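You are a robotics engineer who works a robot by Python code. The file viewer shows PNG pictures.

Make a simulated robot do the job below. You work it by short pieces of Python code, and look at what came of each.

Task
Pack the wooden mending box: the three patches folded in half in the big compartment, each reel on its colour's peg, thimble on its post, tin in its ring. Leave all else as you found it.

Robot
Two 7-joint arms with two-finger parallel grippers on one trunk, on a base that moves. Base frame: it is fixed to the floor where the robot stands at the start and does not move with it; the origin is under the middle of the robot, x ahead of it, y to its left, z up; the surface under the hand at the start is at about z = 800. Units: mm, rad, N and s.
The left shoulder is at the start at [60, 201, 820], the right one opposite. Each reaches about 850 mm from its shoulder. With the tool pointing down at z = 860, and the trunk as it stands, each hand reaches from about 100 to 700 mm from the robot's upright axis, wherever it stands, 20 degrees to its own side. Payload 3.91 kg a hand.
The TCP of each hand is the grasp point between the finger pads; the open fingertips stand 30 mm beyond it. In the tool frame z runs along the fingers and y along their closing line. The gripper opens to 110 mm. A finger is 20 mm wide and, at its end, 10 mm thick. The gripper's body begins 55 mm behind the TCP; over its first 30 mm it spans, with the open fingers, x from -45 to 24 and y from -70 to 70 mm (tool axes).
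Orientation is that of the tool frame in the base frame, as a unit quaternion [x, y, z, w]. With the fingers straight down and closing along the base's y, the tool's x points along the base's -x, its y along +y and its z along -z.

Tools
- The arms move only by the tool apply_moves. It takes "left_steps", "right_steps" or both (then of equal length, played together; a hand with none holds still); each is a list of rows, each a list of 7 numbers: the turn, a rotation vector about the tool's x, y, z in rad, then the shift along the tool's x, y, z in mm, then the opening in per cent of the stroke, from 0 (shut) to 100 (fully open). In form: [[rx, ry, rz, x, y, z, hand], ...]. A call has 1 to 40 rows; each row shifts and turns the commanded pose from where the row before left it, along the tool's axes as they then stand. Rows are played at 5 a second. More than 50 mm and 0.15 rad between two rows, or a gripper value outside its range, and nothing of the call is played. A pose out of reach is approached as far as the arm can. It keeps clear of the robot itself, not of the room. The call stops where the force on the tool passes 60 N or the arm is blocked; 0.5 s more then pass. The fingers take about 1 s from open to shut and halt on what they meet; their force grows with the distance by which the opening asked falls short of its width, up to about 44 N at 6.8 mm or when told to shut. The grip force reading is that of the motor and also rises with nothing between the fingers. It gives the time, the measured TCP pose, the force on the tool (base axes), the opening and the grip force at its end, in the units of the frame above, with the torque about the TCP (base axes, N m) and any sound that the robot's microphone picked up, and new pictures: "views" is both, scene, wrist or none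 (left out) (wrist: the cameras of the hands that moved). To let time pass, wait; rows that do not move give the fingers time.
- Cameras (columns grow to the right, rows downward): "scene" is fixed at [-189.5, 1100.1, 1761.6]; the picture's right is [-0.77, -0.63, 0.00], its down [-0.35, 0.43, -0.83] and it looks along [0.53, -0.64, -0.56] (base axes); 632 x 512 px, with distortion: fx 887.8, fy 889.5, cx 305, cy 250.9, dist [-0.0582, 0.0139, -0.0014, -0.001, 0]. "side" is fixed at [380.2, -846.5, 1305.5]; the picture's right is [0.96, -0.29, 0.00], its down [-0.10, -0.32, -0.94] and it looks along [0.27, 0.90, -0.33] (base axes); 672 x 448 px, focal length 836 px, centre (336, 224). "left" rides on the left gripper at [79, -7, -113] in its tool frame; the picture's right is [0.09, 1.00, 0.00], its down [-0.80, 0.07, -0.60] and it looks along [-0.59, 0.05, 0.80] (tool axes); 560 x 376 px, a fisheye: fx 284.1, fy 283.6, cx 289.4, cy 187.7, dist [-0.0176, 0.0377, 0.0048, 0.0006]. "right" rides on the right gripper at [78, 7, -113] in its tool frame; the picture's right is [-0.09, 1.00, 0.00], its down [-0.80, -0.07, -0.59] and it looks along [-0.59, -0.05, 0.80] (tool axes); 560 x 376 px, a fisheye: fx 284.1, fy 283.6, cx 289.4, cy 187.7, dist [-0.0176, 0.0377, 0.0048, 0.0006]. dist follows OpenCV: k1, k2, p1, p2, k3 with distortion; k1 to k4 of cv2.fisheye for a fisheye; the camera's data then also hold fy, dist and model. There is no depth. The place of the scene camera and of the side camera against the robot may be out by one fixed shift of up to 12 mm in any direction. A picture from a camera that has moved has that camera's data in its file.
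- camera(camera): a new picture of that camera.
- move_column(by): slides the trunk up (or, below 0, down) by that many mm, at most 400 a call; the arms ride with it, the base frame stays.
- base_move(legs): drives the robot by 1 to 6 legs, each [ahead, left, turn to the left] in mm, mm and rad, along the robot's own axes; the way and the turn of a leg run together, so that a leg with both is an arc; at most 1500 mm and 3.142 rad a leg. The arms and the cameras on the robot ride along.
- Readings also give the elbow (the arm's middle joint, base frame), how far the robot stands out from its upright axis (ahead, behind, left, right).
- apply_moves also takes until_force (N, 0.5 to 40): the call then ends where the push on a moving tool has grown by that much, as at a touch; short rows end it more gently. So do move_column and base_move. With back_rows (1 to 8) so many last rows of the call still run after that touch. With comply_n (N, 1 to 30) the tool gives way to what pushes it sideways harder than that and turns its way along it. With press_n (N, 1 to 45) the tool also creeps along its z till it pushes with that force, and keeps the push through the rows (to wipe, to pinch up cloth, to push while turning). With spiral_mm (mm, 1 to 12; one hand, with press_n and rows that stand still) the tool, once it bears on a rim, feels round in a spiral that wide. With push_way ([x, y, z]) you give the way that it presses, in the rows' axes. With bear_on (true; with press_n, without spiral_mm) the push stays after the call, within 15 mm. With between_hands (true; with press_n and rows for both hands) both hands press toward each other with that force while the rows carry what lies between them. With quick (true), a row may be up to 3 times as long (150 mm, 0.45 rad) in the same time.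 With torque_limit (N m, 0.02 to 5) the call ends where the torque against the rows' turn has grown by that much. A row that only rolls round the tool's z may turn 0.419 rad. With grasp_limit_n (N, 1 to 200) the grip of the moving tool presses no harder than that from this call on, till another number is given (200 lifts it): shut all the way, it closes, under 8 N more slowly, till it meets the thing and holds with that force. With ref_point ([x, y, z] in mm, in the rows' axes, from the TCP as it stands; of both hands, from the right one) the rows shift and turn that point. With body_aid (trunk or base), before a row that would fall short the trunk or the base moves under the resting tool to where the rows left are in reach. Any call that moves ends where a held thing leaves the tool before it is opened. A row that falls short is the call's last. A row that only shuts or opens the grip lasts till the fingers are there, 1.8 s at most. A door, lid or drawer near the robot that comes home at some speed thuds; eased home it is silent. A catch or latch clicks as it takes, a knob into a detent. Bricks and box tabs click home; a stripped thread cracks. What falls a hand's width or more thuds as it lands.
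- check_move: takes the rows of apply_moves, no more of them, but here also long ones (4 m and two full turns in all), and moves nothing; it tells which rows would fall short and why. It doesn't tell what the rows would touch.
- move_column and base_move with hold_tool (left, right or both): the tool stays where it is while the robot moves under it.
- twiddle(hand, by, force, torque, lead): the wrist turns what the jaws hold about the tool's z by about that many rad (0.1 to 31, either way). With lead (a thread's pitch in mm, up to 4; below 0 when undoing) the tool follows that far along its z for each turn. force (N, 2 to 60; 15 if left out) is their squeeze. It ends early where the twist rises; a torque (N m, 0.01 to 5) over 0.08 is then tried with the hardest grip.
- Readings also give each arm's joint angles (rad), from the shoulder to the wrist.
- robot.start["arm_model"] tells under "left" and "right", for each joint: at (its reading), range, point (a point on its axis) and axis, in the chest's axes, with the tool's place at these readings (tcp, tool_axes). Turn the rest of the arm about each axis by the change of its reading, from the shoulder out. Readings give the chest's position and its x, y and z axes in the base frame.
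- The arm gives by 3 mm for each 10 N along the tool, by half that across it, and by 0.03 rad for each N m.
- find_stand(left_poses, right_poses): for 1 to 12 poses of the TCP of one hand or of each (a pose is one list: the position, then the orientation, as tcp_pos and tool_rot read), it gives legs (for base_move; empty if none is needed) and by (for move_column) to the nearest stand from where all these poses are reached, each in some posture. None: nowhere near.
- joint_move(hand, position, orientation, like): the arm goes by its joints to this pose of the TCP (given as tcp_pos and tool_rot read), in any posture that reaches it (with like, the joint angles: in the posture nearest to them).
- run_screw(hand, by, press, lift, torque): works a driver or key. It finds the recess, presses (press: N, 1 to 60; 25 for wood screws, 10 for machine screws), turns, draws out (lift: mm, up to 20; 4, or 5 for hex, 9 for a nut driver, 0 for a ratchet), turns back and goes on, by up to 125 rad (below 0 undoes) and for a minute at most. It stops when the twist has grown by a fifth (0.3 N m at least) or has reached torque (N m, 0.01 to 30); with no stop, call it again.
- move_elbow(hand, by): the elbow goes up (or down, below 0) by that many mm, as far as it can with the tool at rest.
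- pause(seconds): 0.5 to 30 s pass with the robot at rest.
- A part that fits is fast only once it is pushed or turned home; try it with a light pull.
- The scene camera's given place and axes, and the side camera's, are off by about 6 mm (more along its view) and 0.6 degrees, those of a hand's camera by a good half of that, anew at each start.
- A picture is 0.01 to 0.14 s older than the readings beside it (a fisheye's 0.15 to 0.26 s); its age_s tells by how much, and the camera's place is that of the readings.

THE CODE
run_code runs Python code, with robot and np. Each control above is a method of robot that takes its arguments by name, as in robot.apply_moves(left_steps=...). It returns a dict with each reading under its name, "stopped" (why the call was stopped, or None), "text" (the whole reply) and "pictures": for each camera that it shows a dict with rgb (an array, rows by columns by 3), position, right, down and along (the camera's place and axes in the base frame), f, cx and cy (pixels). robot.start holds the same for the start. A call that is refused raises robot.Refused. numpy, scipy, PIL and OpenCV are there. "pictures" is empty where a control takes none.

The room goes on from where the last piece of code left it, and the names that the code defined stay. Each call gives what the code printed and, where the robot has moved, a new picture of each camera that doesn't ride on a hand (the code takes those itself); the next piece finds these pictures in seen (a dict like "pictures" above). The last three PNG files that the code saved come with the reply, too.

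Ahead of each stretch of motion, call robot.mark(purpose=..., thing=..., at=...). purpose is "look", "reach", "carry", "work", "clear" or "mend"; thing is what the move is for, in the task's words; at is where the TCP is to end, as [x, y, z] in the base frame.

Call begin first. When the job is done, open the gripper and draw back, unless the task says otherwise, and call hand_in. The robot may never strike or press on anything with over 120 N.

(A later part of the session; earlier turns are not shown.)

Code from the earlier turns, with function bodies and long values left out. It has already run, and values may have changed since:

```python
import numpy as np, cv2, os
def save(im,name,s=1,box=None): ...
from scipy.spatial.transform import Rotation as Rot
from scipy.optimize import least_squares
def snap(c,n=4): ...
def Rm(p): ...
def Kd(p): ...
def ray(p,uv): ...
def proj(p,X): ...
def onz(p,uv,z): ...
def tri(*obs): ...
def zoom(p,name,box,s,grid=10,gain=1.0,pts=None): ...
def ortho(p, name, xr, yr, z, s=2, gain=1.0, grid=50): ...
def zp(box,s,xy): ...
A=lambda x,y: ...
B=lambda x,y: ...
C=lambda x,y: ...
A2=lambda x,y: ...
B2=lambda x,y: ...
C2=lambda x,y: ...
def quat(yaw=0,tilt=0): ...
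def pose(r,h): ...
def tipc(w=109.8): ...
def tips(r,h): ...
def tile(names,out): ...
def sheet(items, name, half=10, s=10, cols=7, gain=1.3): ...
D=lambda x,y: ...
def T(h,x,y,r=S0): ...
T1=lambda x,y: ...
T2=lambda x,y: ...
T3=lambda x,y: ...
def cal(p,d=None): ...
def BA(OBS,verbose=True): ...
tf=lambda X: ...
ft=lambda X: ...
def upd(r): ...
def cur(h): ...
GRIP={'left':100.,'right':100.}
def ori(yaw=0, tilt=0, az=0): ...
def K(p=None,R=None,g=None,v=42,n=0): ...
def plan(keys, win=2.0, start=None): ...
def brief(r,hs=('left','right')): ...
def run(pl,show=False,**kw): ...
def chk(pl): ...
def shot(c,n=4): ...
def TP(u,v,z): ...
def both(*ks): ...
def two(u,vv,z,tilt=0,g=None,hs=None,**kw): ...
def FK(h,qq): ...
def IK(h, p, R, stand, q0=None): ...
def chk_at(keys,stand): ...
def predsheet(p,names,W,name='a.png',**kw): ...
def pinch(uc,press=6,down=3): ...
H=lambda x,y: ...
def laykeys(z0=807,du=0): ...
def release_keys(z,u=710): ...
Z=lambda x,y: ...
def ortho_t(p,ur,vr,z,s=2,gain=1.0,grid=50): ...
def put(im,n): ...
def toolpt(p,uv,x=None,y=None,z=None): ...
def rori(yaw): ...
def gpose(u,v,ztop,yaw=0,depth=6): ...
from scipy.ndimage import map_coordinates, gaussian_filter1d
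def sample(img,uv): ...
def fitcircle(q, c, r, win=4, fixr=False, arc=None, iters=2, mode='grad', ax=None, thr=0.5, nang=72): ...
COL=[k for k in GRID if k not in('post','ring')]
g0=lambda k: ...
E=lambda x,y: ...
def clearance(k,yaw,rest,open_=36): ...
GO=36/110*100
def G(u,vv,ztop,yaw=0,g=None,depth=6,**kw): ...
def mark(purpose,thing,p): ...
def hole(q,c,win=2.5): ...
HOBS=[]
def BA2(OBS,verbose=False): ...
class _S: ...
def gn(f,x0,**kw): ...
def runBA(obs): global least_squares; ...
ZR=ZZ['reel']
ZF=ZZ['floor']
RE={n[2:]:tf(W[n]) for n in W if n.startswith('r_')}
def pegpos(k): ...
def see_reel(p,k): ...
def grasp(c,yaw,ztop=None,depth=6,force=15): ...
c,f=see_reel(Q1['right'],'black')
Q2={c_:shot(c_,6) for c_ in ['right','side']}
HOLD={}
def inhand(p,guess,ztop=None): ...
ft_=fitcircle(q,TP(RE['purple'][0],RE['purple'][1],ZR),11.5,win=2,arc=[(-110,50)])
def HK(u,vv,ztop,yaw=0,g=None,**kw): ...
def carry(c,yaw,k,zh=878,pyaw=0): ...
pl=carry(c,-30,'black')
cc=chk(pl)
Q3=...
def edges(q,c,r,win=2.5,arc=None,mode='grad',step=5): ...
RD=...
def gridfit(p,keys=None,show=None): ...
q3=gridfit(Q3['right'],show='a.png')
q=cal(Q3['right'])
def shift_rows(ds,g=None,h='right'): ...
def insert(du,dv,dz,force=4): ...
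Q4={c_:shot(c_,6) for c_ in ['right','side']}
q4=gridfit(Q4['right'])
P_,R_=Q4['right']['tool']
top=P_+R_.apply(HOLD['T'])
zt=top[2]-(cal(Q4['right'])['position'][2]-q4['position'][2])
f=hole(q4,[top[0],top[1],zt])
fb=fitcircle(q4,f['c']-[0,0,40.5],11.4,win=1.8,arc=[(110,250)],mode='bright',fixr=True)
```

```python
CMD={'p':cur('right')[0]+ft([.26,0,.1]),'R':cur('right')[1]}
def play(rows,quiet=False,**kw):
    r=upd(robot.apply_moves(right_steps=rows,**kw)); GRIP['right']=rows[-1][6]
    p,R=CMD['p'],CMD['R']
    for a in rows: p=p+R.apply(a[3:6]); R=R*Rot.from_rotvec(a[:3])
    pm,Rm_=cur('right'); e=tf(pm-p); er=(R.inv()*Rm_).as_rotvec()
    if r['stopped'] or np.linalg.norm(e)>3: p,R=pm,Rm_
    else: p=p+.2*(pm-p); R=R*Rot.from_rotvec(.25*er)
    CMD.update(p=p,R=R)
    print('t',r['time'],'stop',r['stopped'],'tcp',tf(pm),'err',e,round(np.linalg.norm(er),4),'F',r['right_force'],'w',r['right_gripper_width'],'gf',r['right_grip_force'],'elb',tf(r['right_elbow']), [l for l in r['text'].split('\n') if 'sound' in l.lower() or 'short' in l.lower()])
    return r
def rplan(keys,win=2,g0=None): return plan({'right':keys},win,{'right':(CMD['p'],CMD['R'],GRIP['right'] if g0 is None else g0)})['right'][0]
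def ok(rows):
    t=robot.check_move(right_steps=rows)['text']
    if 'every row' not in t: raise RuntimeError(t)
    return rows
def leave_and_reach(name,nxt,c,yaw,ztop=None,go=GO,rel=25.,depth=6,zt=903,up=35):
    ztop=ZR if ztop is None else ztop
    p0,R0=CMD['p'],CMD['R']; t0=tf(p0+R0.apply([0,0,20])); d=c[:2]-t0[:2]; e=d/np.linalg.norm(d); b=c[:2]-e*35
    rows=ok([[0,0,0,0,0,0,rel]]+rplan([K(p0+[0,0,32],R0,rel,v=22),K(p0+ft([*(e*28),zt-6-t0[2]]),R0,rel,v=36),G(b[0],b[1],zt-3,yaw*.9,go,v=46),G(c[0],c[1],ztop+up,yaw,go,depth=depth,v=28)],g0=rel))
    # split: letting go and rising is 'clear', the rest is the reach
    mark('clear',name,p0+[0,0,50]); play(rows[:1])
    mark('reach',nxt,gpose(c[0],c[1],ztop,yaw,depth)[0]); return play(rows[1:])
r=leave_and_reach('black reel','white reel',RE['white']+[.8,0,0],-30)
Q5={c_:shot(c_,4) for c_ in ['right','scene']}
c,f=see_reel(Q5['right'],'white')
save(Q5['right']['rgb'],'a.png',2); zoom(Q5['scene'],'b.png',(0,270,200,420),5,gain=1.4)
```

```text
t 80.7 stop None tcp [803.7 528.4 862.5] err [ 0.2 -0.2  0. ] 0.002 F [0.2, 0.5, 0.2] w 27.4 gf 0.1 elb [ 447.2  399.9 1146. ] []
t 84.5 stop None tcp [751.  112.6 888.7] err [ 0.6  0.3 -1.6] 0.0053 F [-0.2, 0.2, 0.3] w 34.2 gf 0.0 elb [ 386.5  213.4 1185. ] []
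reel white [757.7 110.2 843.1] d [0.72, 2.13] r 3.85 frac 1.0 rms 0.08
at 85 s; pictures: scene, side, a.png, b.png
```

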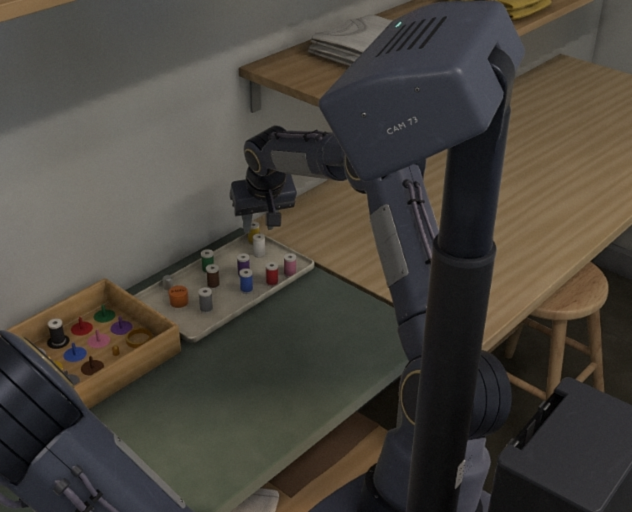

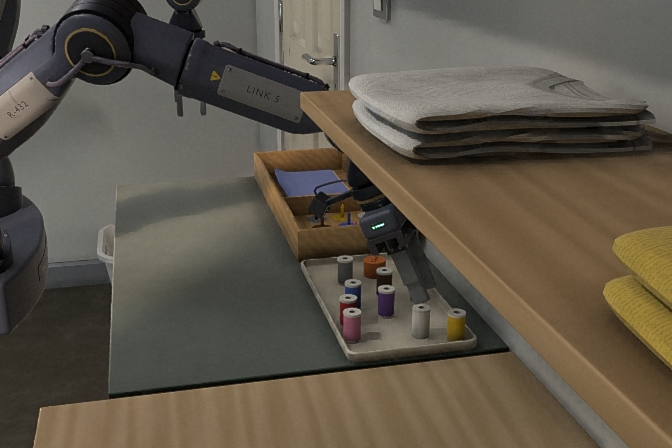

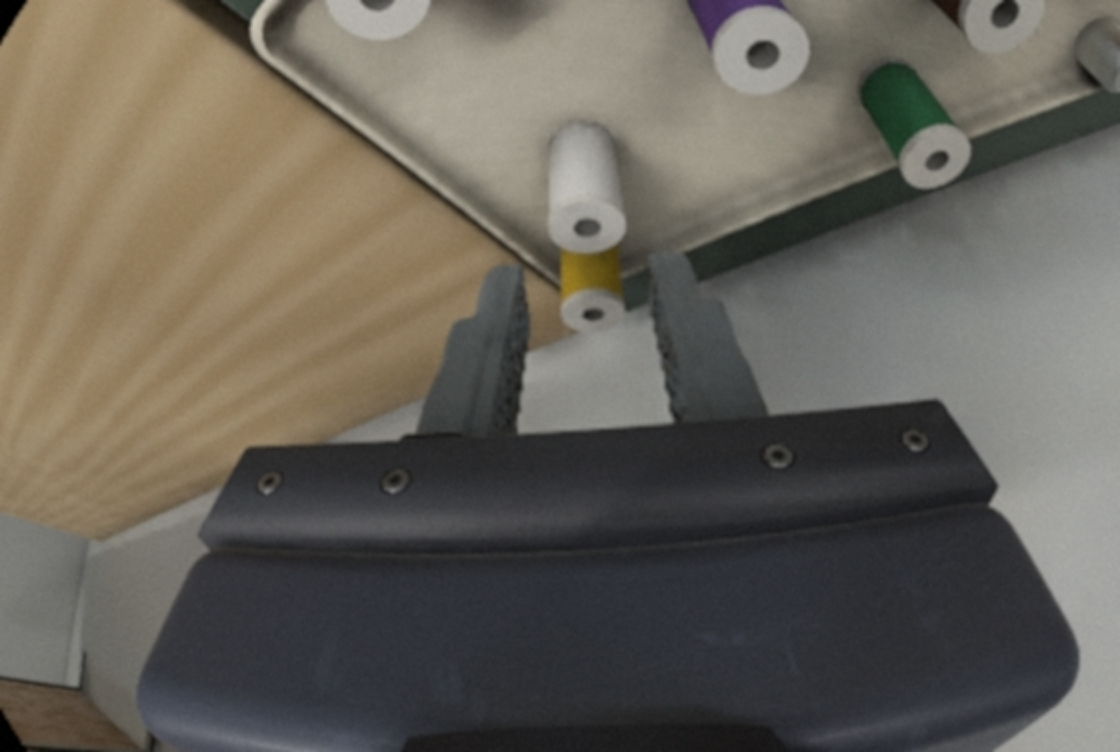

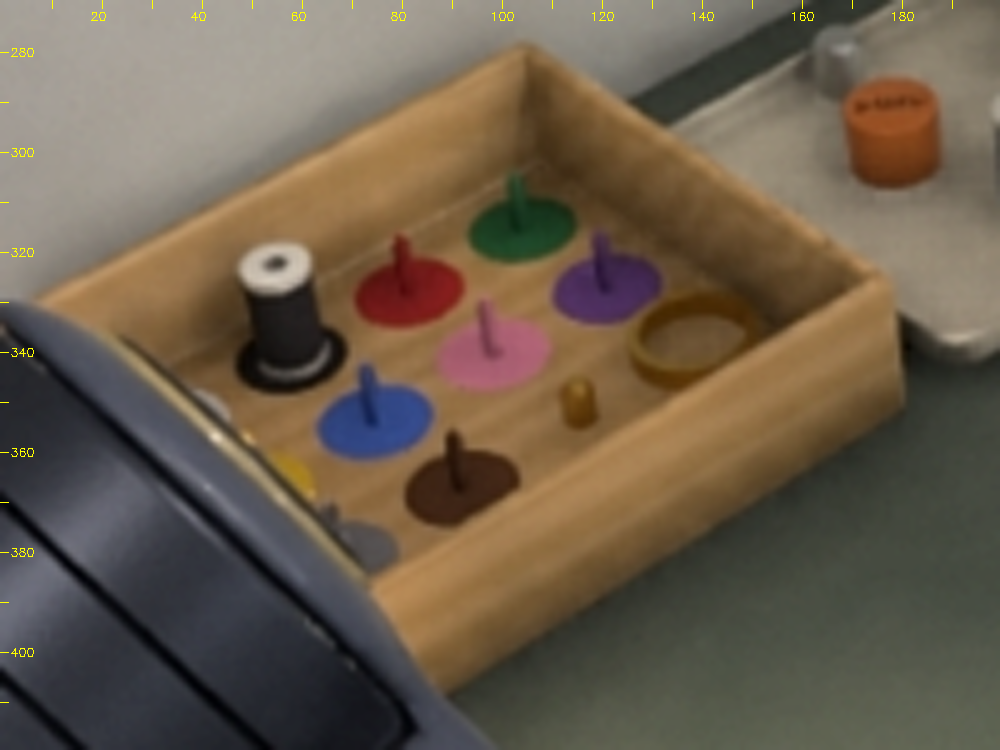

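```python
def grasp2(p,c,yaw,ztop=None,depth=6,force=15):
    # go by the picture: offset from the pose it was taken at, applied to the commanded pose
    ztop=ZR if ztop is None else ztop
    e=CMD['p']-p['tool'][0]; e[2]=0
    ks=[G(c[0],c[1],ztop+18,yaw,depth=depth,v=16),G(c[0],c[1],ztop,yaw,depth=depth,v=16)]
    for k in ks: k['p']=k['p']+e
    return play(rplan(ks,1.5)+[[0,0,0,0,0,0,0]],grasp_limit_n=force)
def inhand2(p,c):
    q=cal(p); P,R=p['tool']; dz=(P-CMD['p'])[2]*.7
    f=hole(q,TP(c[0],c[1],ZR+dz),2.5); T=R.inv().apply(f['c']-P); HOLD.update(T=T,uv=f['uv'])
    print('in hand',T.round(2).tolist(),'r',round(f['r'],2),round(f['frac'],2),'uv',f['uv'].round(2).tolist())
AIM=np.array([.75,1.45])
def carry2(name,c,yaw,t,zh=878,pyaw=0,ztop=None,zt=911):
    ztop=ZR if ztop is None else ztop
    t=t+AIM; d=t-c[:2]; e=d/np.linalg.norm(d); a=c[:2]+e*25; b=t-e*22
    rows=ok(rplan([K(CMD['p']+[0,0,42],CMD['R'],v=26),HK(a[0],a[1],zt,yaw+(pyaw-yaw)*.08,v=36),HK(b[0],b[1],zt-2,pyaw,v=46),HK(t[0],t[1],zt-14,pyaw,v=26),HK(t[0],t[1],zh,pyaw,v=16)]))
    mark('carry',name,HK(t[0],t[1],zh-29,pyaw)['p']); return play(rows)
def align(p,k,free,pyaw=0,show='a.png'):
    q3=gridfit(p,free); P,R=p['tool']; top=P+R.apply(HOLD['T']); zt=top[2]-(cal(p)['position'][2]-q3['position'][2])
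    X=onz(q3,HOLD['uv'],zt); f=hole(q3,X,1.8); t=tf(f['c'])
    arc=[(110+pyaw,250+pyaw)]
    fb=fitcircle(q3,f['c']-[0,0,40.5],11.4,win=1.8,arc=arc,mode='bright',fixr=True); b=tf(fb['c'])
    fw=np.array([np.cos(np.radians(pyaw)),np.sin(np.radians(pyaw))])
    dzs=((t-b)[:2]@fw)/.59; dz=.6*np.clip(dzs,-2,2)
    bb=b[:2]-.9*dz*fw; d=pegpos(k)-bb
    print('top',t.round(2).tolist(),'uv',(f['uv']-HOLD['uv']).round(2).tolist(),'bottom',b.round(2).tolist(),round(fb['frac'],2),round(fb['rms'],2),'dz shape',round(dzs,2),'-> corr',d.round(2).tolist(),'top z',round(zt+dz,1))
    th=np.radians(np.arange(0,360,12)); ring=ft(np.c_[np.cos(th),np.sin(th),0*th])
    if show: zoom(p,show,(180,20,400,200),5,gain=1.5,pts=np.r_[proj(q3,fb['c']+11.4*ring[8:23]),proj(q3,f['c']+3.7*ring[::2])])
    return d,zt+dz,fb,dzs
FREE=[k for k in COL]
r=grasp2(Q5['right'],c,-30)
g=shot('right',4); inhand2(g,c)
if 20.5<r['right_gripper_width']<23.5:
    r=carry2('white reel',c,-30,pegpos('white'))
    Q6=shot('right',6); d,zt_,fb,dzs=align(Q6,'white',FREE)
```

```text
t 87.3 stop None tcp [750.3 113.9 854.5] err [ 0.4 -0.2 -0.8] 0.0061 F [-0.2, 0.4, 0.1] w 22.0 gf 12.9 elb [ 395.6  213.  1173. ] []
in hand [-4.51, 0.11, 15.05] r 3.83 0.97 uv [294.48, 164.2]
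t 91.5 stop None tcp [801.6 576.1 889.6] err [-0.  -0.1 -0.1] 0.0018 F [0.0, 0.3, -0.2] w 22.0 gf 12.5 elb [ 443.1  430.7 1141. ] []
grid seen at [1.54, -0.16, -0.27] rot [-3.6, -2.9, -1.2] inl 497 of 555 ['yellow', 'white', 'blue', 'black', 'pink', 'red', 'purple', 'green']
top [811.21, 575.7, 878.12] uv [0.15, -0.14] bottom [811.32, 575.64, 837.62] 1.0 0.14 dz shape -0.18 -> corr [-0.08, -0.74] top z 878.0
at 92 s; pictures: scene, side, a.png
```

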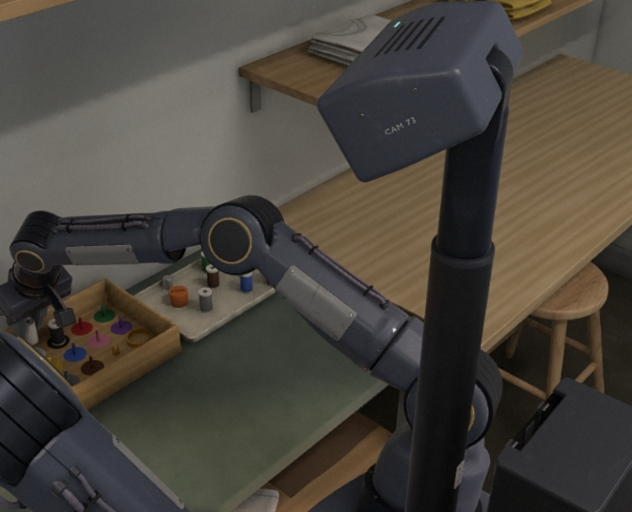

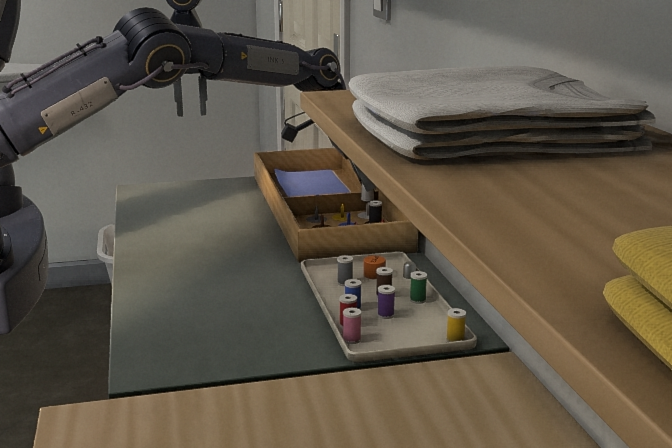

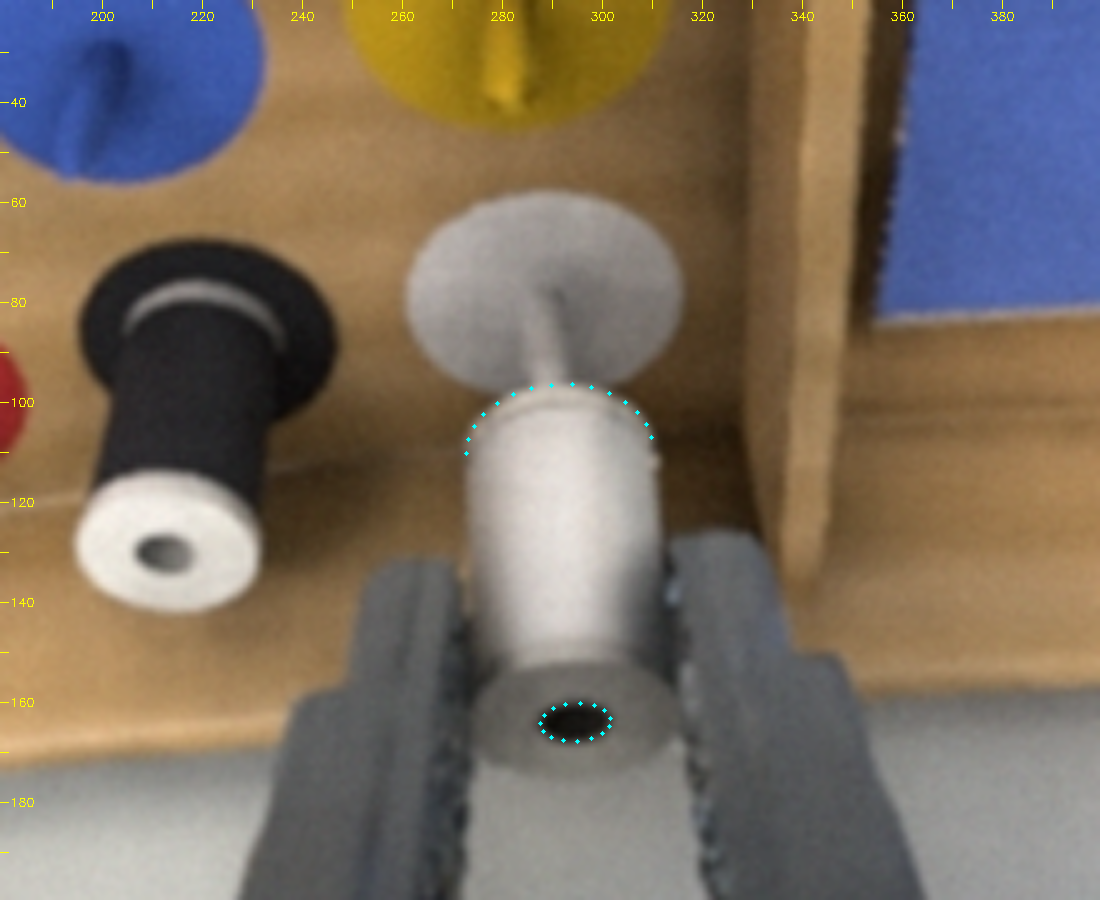

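```python
q6=gridfit(Q6,FREE); Y=lambda x,y: zp((180,20),5,(x,y))
print('divider top inner',tf(onz(q6,Y(797,200),842)),tf(onz(q6,Y(786,500),842)),'foot',tf(onz(q6,Y(745,200),808)),'outer',tf(onz(q6,Y(851,200),842)))
print('black rests at',tf(hole(q6,TP(*pegpos('black'),848.6))['c']),pegpos('black'))
q3=gridfit(Q3['right']); print('right wall foot',tf(onz(q3,zp((100,0),3.5,(165,450)),808)),tf(onz(q3,zp((100,0),3.5,(0,215)),808)),'top',tf(onz(q3,zp((100,0),3.5,(128,605)),855)))
def insert2(name,d,dz,force=4):
    R=CMD['R']; n=int(np.ceil((dz-3)/4.8)); ds=[[d[0]*.6,d[1]*.6,-1],[d[0]*.4,d[1]*.4,-2]]+[[0,0,-(dz-3)/n]]*n
    rows=[[0,0,0,*map(float,R.inv().apply(ft(x))),GRIP['right']] for x in ds]
    mark('work',name,CMD['p']+ft([d[0],d[1],-dz])); return play(rows,until_force=force)
r=insert2('white reel',d,zt_-849.2)
Q7=shot('right',4); zoom(Q7,'a.png',(180,40,400,220),5,gain=1.5)
```

```text
grid seen at [1.54, -0.16, -0.27] rot [-3.6, -2.9, -1.2] inl 497 of 555 ['yellow', 'white', 'blue', 'black', 'pink', 'red', 'purple', 'green']
divider top inner [771.8 602.7 842. ] [818.4 603.4 842. ] foot [796.1 602.2 808. ] outer [772.  608.3 842. ]
black rests at [810.8 526.8 848.6] [811.5 527.2]
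grid seen at [1.47, 0.75, 0.04] rot [-3.9, -3.4, -0.6] inl 478 of 535 ['yellow', 'white', 'blue', 'black', 'pink', 'red', 'purple', 'green']
right wall foot [840.4 401.2 808. ] [765.  399.4 808. ] top [837.4 406.2 855. ]
t 93.7 stop None tcp [801.6 575.7 861.2] err [0.  0.2 0.3] 0.0014 F [-0.2, 0.5, 0.5] w 22.0 gf 12.4 elb [ 448.1  431.1 1131. ] []
at 94 s; pictures: scene, side, a.png
```

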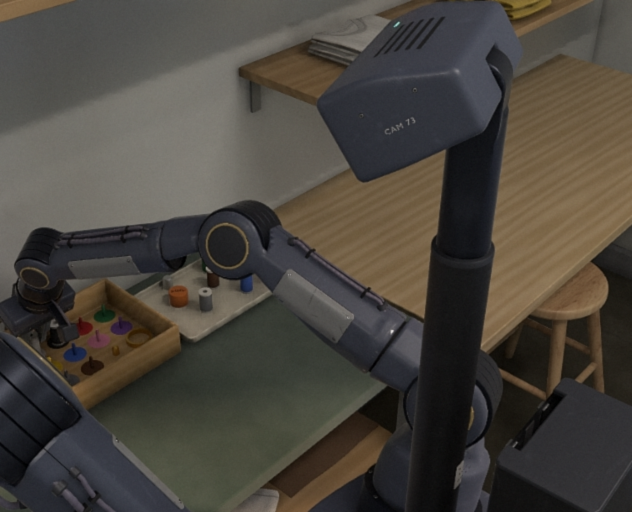

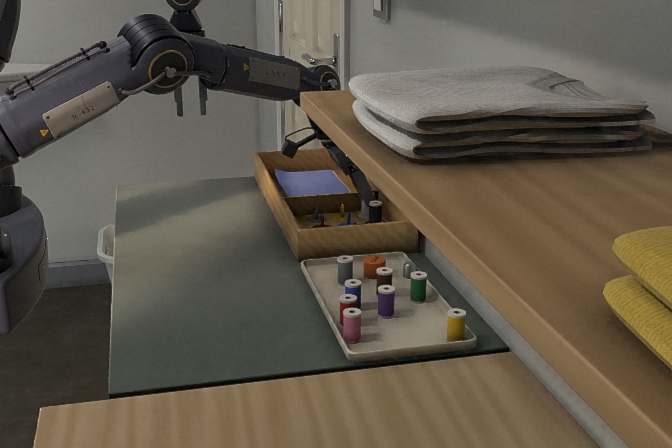

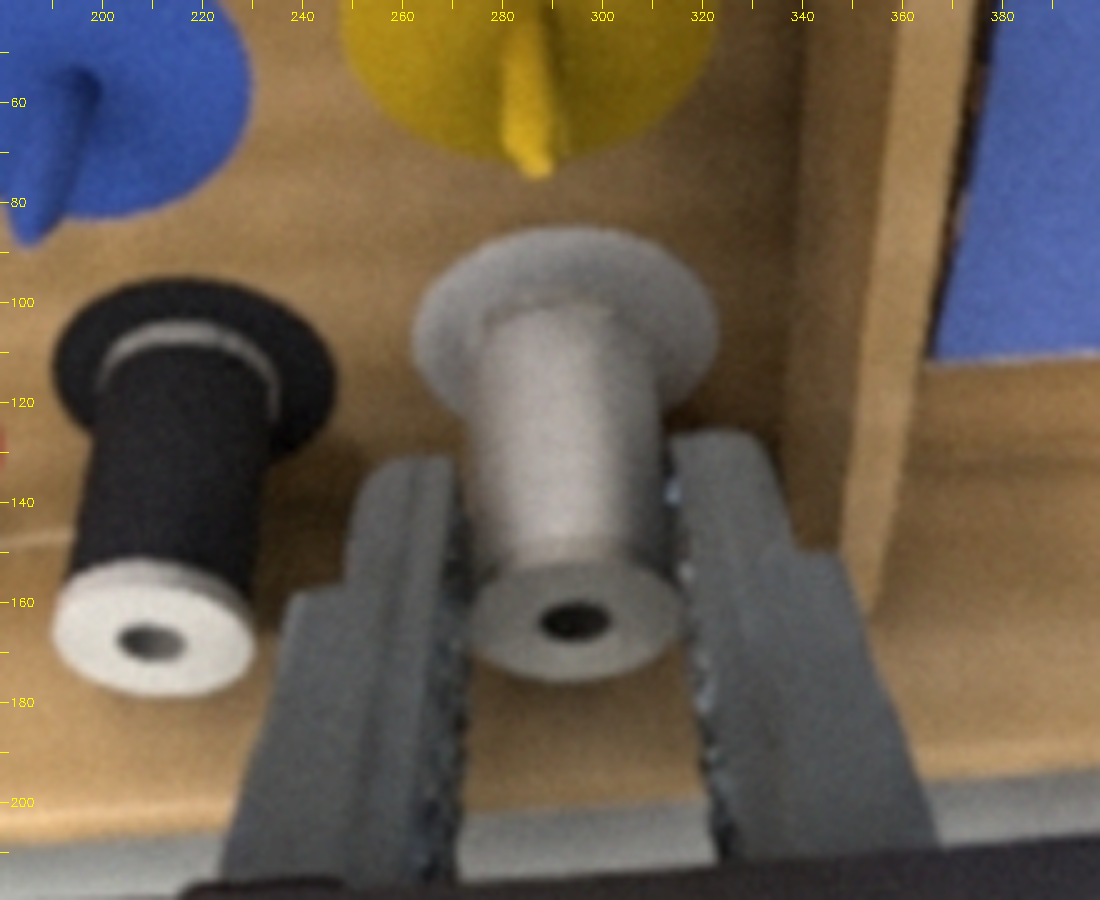

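```python
LOG={}
def do_reel(prev,k,yaw,go=GO):
    r=leave_and_reach(prev+' reel',k+' reel',RE[k]+[.8,.8,0],yaw,go=go)
    assert r['stopped'] is None
    p=shot('right',4); c,f=see_reel(p,k); LOG[k]={'pre':p}
    assert f['frac']>.8 and np.linalg.norm((c-RE[k])[:2])<4
    r=grasp2(p,c,yaw); assert r['stopped'] is None and 20.5<r['right_gripper_width']<23.5
    g=shot('right',4); inhand2(g,c); LOG[k]['grasp']=g
    r=carry2(k+' reel',c,yaw,pegpos(k)); assert r['stopped'] is None
    h=shot('right',6); LOG[k]['hover']=h; d,z,fb,dzs=align(h,k,FREE,show='t1.png'); LOG[k].update(d=d,z=z)
    assert np.linalg.norm(d)<3.5 and fb['frac']>.7 and abs(dzs)<2.2
    r=insert2(k+' reel',d,z-849.2)
    e=shot('right',4); LOG[k]['end']=e; zoom(e,'t2.png',(200,40,380,220),5,gain=1.5); zoom(h,'t1.png',(200,20,380,200),5,gain=1.5); tile(['t1.png','t2.png'],'a.png')
do_reel('white','green',0)
```

```text
t 94.5 stop None tcp [802.2 575.7 861.1] err [0.6 0.1 0.1] 0.0025 F [-0.1, 0.1, 0.4] w 27.4 gf 0.0 elb [ 448.   432.1 1130. ] []
t 98.3 stop None tcp [780.3 213.  890.2] err [-0.3  0.3 -0.1] 0.0046 F [-0.2, 0.3, 0.2] w 36.1 gf 0.0 elb [ 394.5  215.  1175. ] []
reel green [789.2 212.7 843.1] d [1.19, 0.86] r 3.87 frac 1.0 rms 0.08
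t 101.4 stop None tcp [781.1 212.6 854.6] err [ 0.1  0.2 -0.7] 0.005 F [-0.2, 0.2, 0.4] w 21.3 gf 12.8 elb [ 403.6  213.6 1161. ] []
in hand [-2.67, -0.1, 14.3] r 3.8 1.0 uv [294.28, 161.86]
t 104.2 stop None tcp [804.4 433.9 890.1] err [0.1 0.6 0.3] 0.0057 F [-0.3, 0.4, 0.1] w 21.3 gf 12.7 elb [ 433.5  334.9 1172. ] []
grid seen at [1.43, -0.03, 0.29] rot [-5.4, -3.8, -1.2] inl 412 of 488 ['yellow', 'white', 'blue', 'black', 'pink', 'red', 'purple', 'green']
top [812.4, 433.05, 878.01] uv [-0.08, 0.03] bottom [812.45, 433.1, 837.51] 1.0 0.14 dz shape -0.08 -> corr [-0.53, -1.35] top z 878.0
t 106.1 stop None tcp [803.8 432.5 861.4] err [0.  0.5 0.3] 0.0051 F [0.5, 0.3, 0.2] w 20.9 gf 11.7 elb [ 439.4  336.3 1163. ] []
at 106 s; pictures: scene, side, a.png
```

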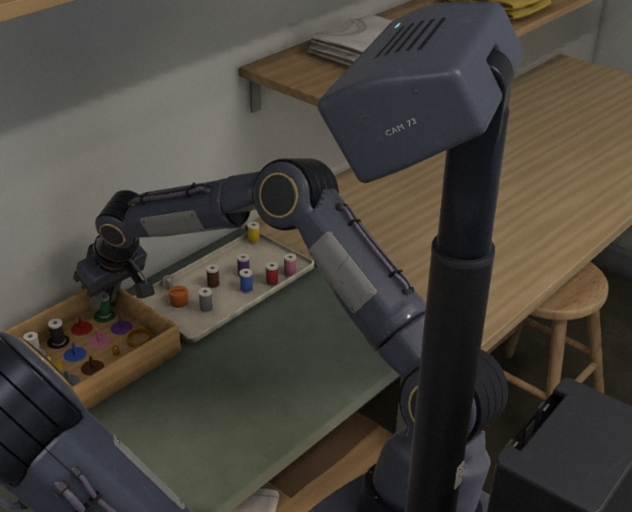

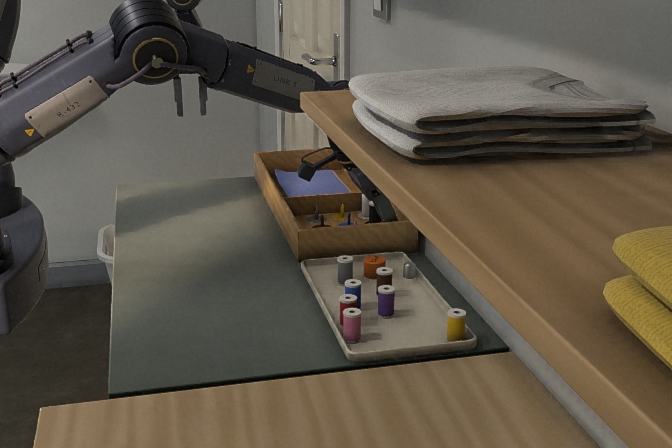

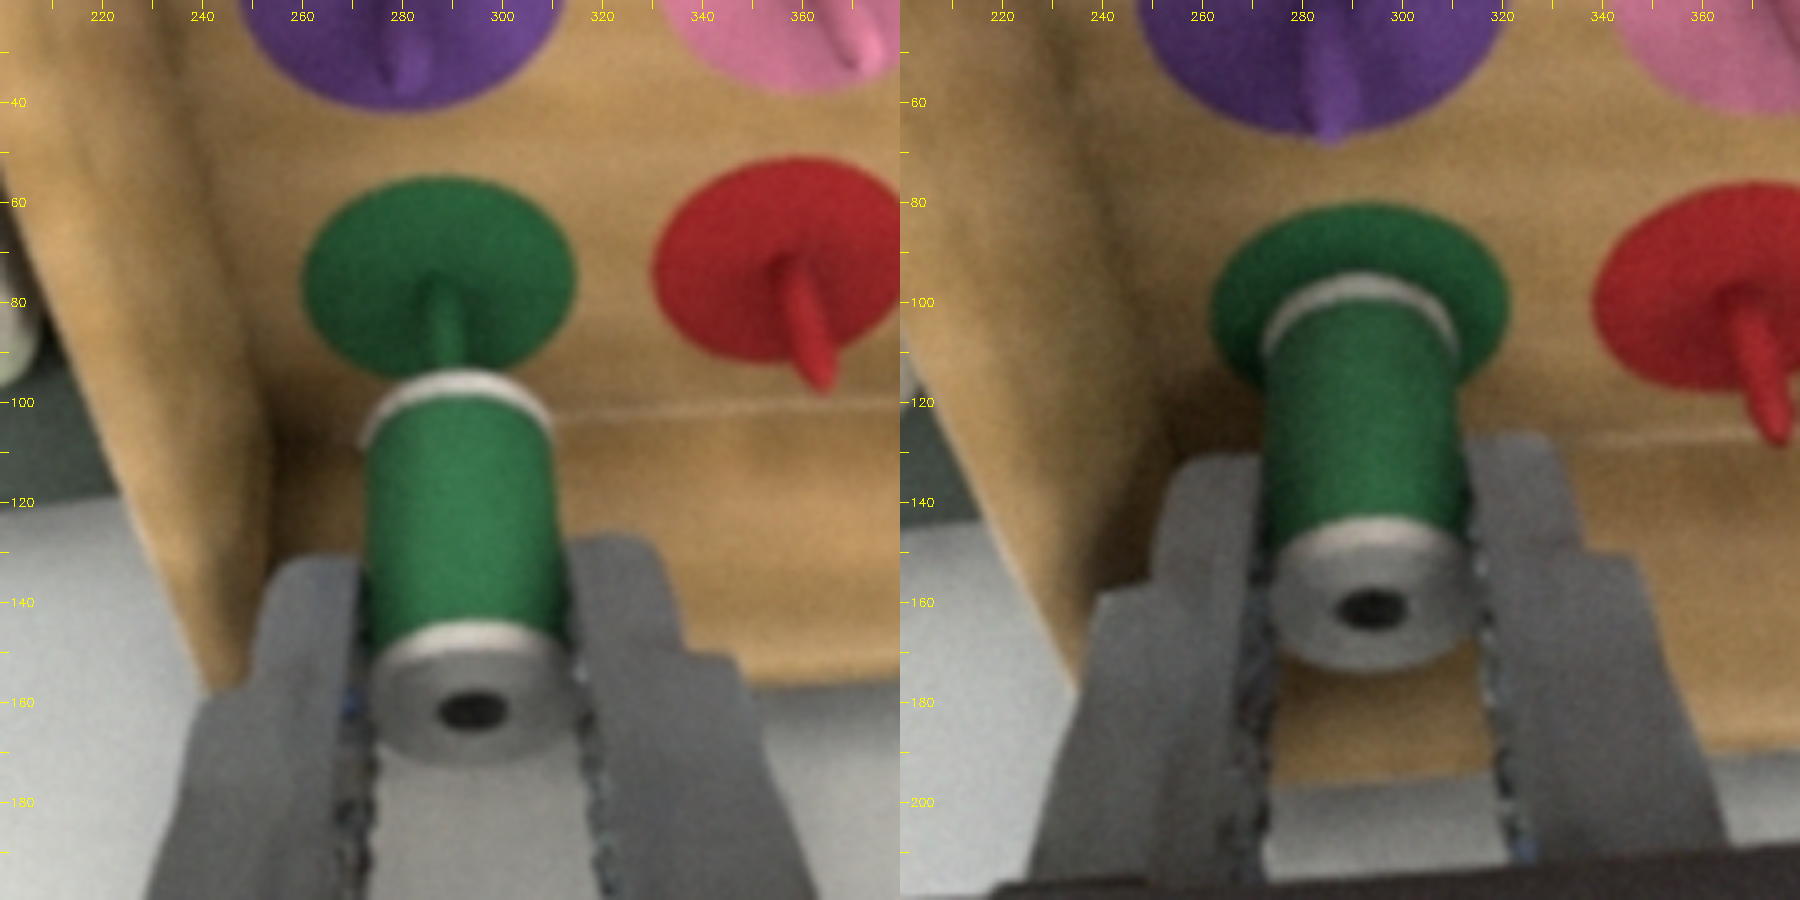

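```python
AIM=np.array([.5,.7])
do_reel('green','yellow',-30)
```

```text
t 106.9 stop None tcp [804.  432.1 861.5] err [ 0.2 -0.1  0.3] 0.0022 F [-0.3, 0.3, 0.3] w 27.7 gf 0.1 elb [ 439.5  335.3 1162. ] []
t 109.7 stop None tcp [789.5  89.6 890.2] err [-0.3  0.  -0. ] 0.0086 F [-0.2, 0.5, -0.1] w 36.9 gf 0.2 elb [ 416.7  212.5 1136. ] []
reel yellow [795.7  85.  843.1] d [-0.53, 0.39] r 3.9 frac 1.0 rms 0.09
t 112.5 stop None tcp [787.9  89.1 855.5] err [-0.7 -0.1  0.2] 0.0062 F [-0.3, 0.2, 0.6] w 21.7 gf 12.1 elb [ 419.9  209.7 1126. ] []
in hand [-3.17, -0.03, 14.95] r 3.8 1.0 uv [294.54, 162.39]
t 116.7 stop None tcp [754.4 575.1 890.3] err [-0.5 -0.4  0.1] 0.001 F [-0.1, 0.3, 0.0] w 21.7 gf 12.2 elb [ 421.3  412.2 1186. ] []
grid seen at [1.53, -0.56, 0.22] rot [-1.5, -6.8, 1.9] inl 538 of 691 ['grey', 'yellow', 'white', 'brown', 'blue', 'black', 'pink', 'red', 'purple', 'green']
top [764.16, 575.46, 877.86] uv [-0.09, -0.1] bottom [764.4, 575.45, 837.36] 1.0 0.1 dz shape -0.41 -> corr [-1.0, -0.76] top z 877.6
t 118.7 stop None tcp [753.4 574.4 862.1] err [-0.4 -0.2  0.3] 0.0007 F [1.0, 1.6, 0.8] w 21.7 gf 12.1 elb [ 427.1  415.6 1177. ] []
at 119 s; pictures: scene, side, a.png
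```

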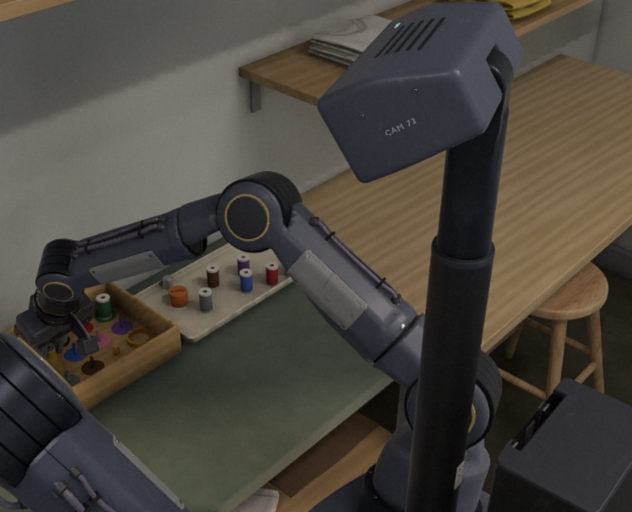

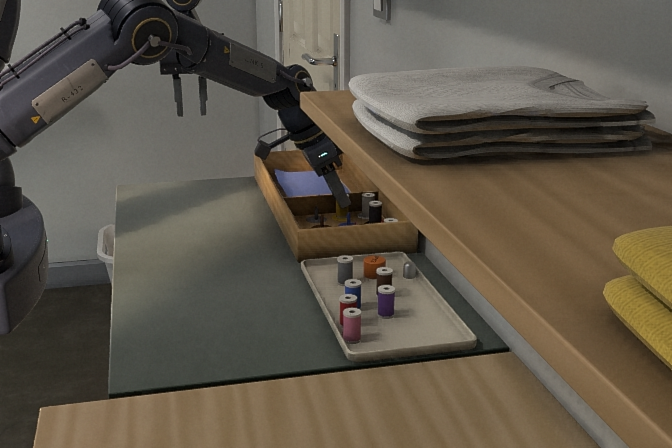

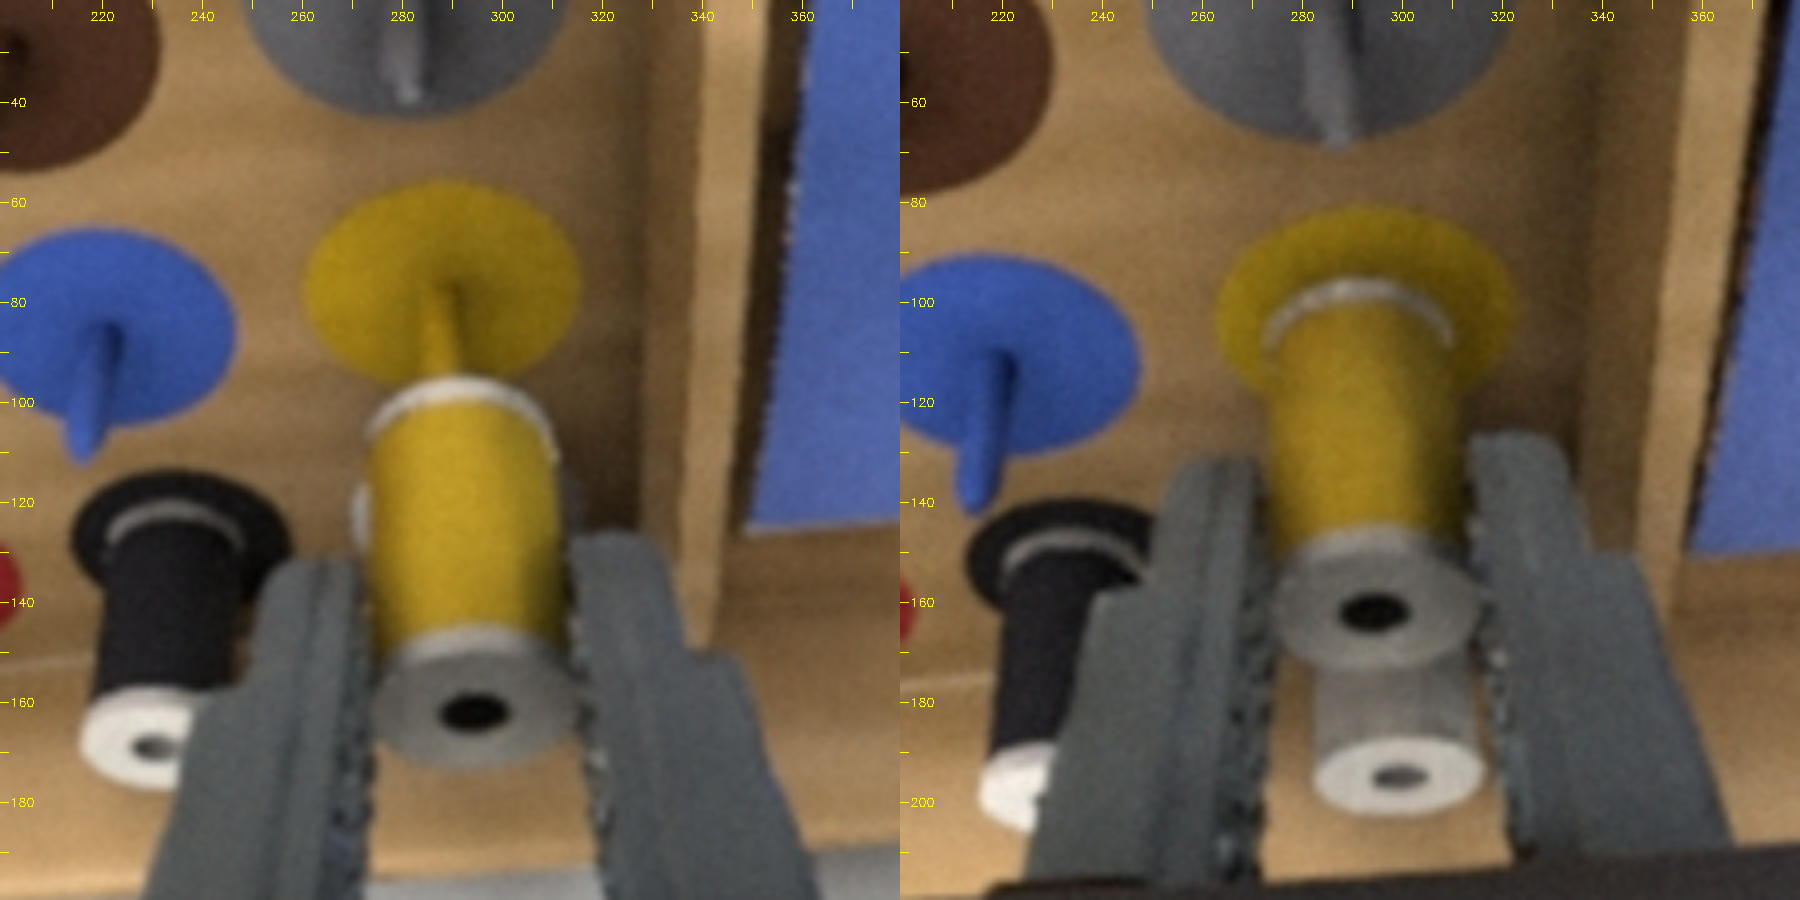

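```python
BIAS=np.array([.45,.25])
def do_reel(prev,k,yaw,go=GO,rel=25.):
    r=leave_and_reach(prev+' reel',k+' reel',RE[k]+[.6,.6,0],yaw,go=go,rel=rel)
    assert r['stopped'] is None and r['right_gripper_width']>29.5
    p=shot('right',4); c,f=see_reel(p,k); LOG[k]={'pre':p}
    assert f['frac']>.8 and np.linalg.norm((c-RE[k])[:2])<4
    r=grasp2(p,c,yaw); assert r['stopped'] is None and 20.5<r['right_gripper_width']<23.5
    g=shot('right',4); inhand2(g,c); LOG[k]['grasp']=g
    r=carry2(k+' reel',c,yaw,pegpos(k)); assert r['stopped'] is None
    h=shot('right',6); LOG[k]['hover']=h; d,z,fb,dzs=align(h,k,FREE,show='t1.png'); LOG[k].update(d=d,z=z)
    assert np.linalg.norm(d)<3.5 and fb['frac']>.7 and abs(dzs)<2.2
    r=insert2(k+' reel',d+BIAS,z-849.2)
    e=shot('right',4); LOG[k]['end']=e; zoom(e,'t2.png',(200,40,380,220),4,gain=1.5); zoom(g,'t1.png',(200,40,380,220),4,gain=1.2); tile(['t1.png','t2.png'],'a.png')
do_reel('yellow','red',-7,go=28.2,rel=28.2)
```

```text
t 119.4 stop None tcp [753.7 574.1 862.2] err [-0.1 -0.4  0.3] 0.0006 F [-0.2, 0.2, 0.4] w 30.4 gf 0.0 elb [ 427.1  415.6 1176. ] []
t 123.2 stop None tcp [665.1 159.3 890.1] err [ 0.2  0.  -0.2] 0.0042 F [-0.5, 0.2, 0.2] w 30.4 gf 0.0 elb [ 312.7  194.4 1242. ] []
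reel red [674.1 159.5 843.1] d [1.42, 1.79] r 3.83 frac 1.0 rms 0.1
t 125.5 stop None tcp [665.2 160.5 855.6] err [-0.4 -0.   0.3] 0.0016 F [-0.1, 0.2, 0.5] w 20.9 gf 12.5 elb [ 327.9  191.4 1229. ] []
in hand [-1.47, 0.0, 14.22] r 3.83 1.0 uv [294.19, 160.19]
t 129.4 stop None tcp [804.6 480.  890.8] err [-0.3 -0.2  0.5] 0.0028 F [-0.2, 0.4, 0.2] w 20.9 gf 12.7 elb [ 438.5  365.3 1166. ] []
grid seen at [0.53, -0.82, 0.11] rot [-3.8, -2.7, 1.1] inl 401 of 482 ['yellow', 'white', 'blue', 'black', 'pink', 'red', 'purple', 'green']
top [812.22, 480.38, 878.42] uv [-0.05, -0.02] bottom [812.41, 480.51, 837.92] 1.0 0.09 dz shape -0.33 -> corr [-0.83, -1.04] top z 878.2
t 131.4 stop None tcp [804.5 479.2 861.4] err [ 0.1 -0.1  0.1] 0.0011 F [-0.4, 0.4, 0.1] w 20.9 gf 12.8 elb [ 444.4  366.7 1156. ] []
at 131 s; pictures: scene, side, a.png
```

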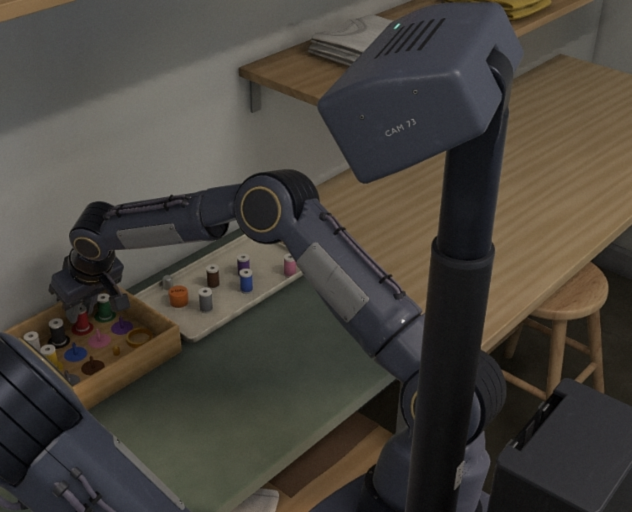

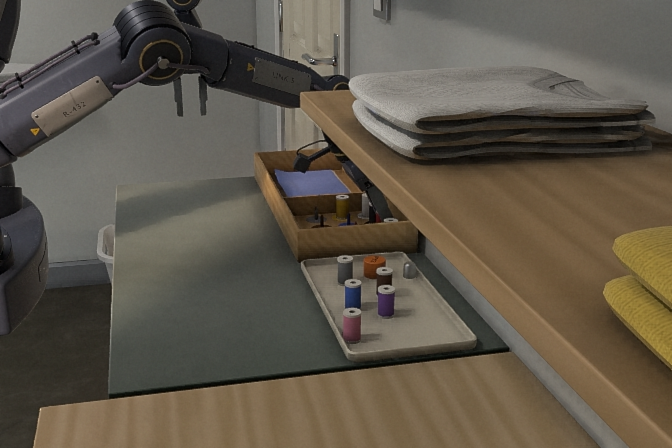

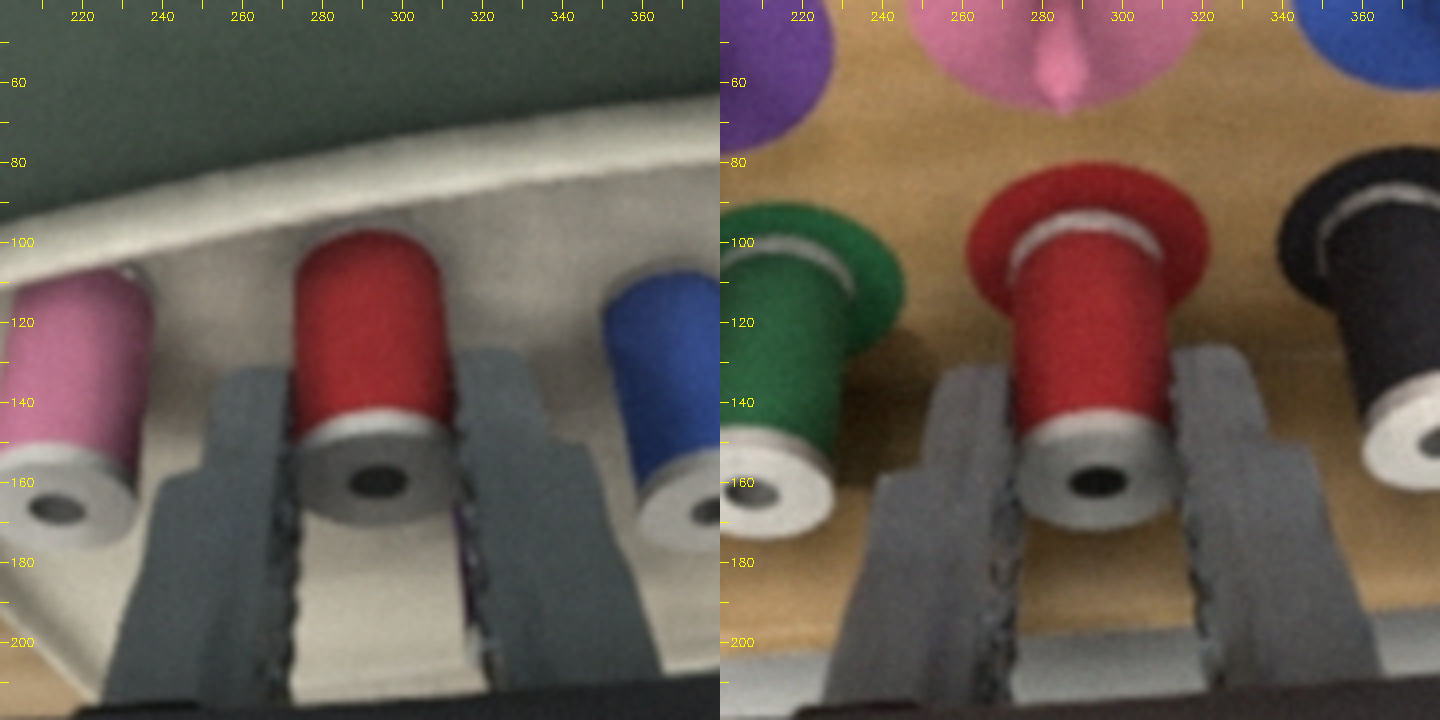

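```python
AIM=np.array([.3,.2])
do_reel('red','blue',0,go=GO,rel=26.)
```

```text
t 132.2 stop None tcp [804.1 479.7 862.5] err [-0.4  0.4  1.1] 0.0008 F [-0.4, 0.3, 0.3] w 28.9 gf 0.1 elb [ 443.3  367.6 1156. ] []
t 135.1 stop None tcp [683.6 204.9 890.6] err [ 0.1 -0.7  0.1] 0.0046 F [-0.1, 0.2, 0.2] w 35.7 gf 0.1 elb [ 325.4  198.3 1235. ] []
reel blue [692.4 206.2 843.1] d [0.95, 1.38] r 3.91 frac 1.0 rms 0.08
t 137.9 stop None tcp [684.1 206.5 855.8] err [ 0.3 -0.3  0.5] 0.0027 F [0.1, 0.2, 1.7] w 22.0 gf 12.7 elb [ 339.6  196.2 1222. ] []
in hand [-1.66, -0.07, 14.41] r 3.84 1.0 uv [294.21, 160.02]
t 140.9 stop None tcp [756.8 527.7 890.4] err [0.2 0.5 0. ] 0.0037 F [-0.3, 0.3, 0.2] w 22.0 gf 13.1 elb [ 419.4  380.  1195. ] []
grid seen at [0.92, 0.37, -0.44] rot [-3.2, -6.9, 0.8] inl 469 of 665 ['grey', 'yellow', 'white', 'brown', 'blue', 'black', 'pink', 'red', 'purple', 'green']
top [765.05, 526.97, 878.46] uv [-0.04, 0.02] bottom [765.05, 527.1, 837.96] 1.0 0.13 dz shape 0.0 -> corr [-1.22, -0.13] top z 878.5
t 143.0 stop None tcp [756.1 527.6 861.6] err [0.3 0.1 0.5] 0.0032 F [-0.3, 0.3, 0.2] w 22.0 gf 13.3 elb [ 425.1  384.4 1185. ] []
at 143 s; pictures: scene, side, a.png
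```

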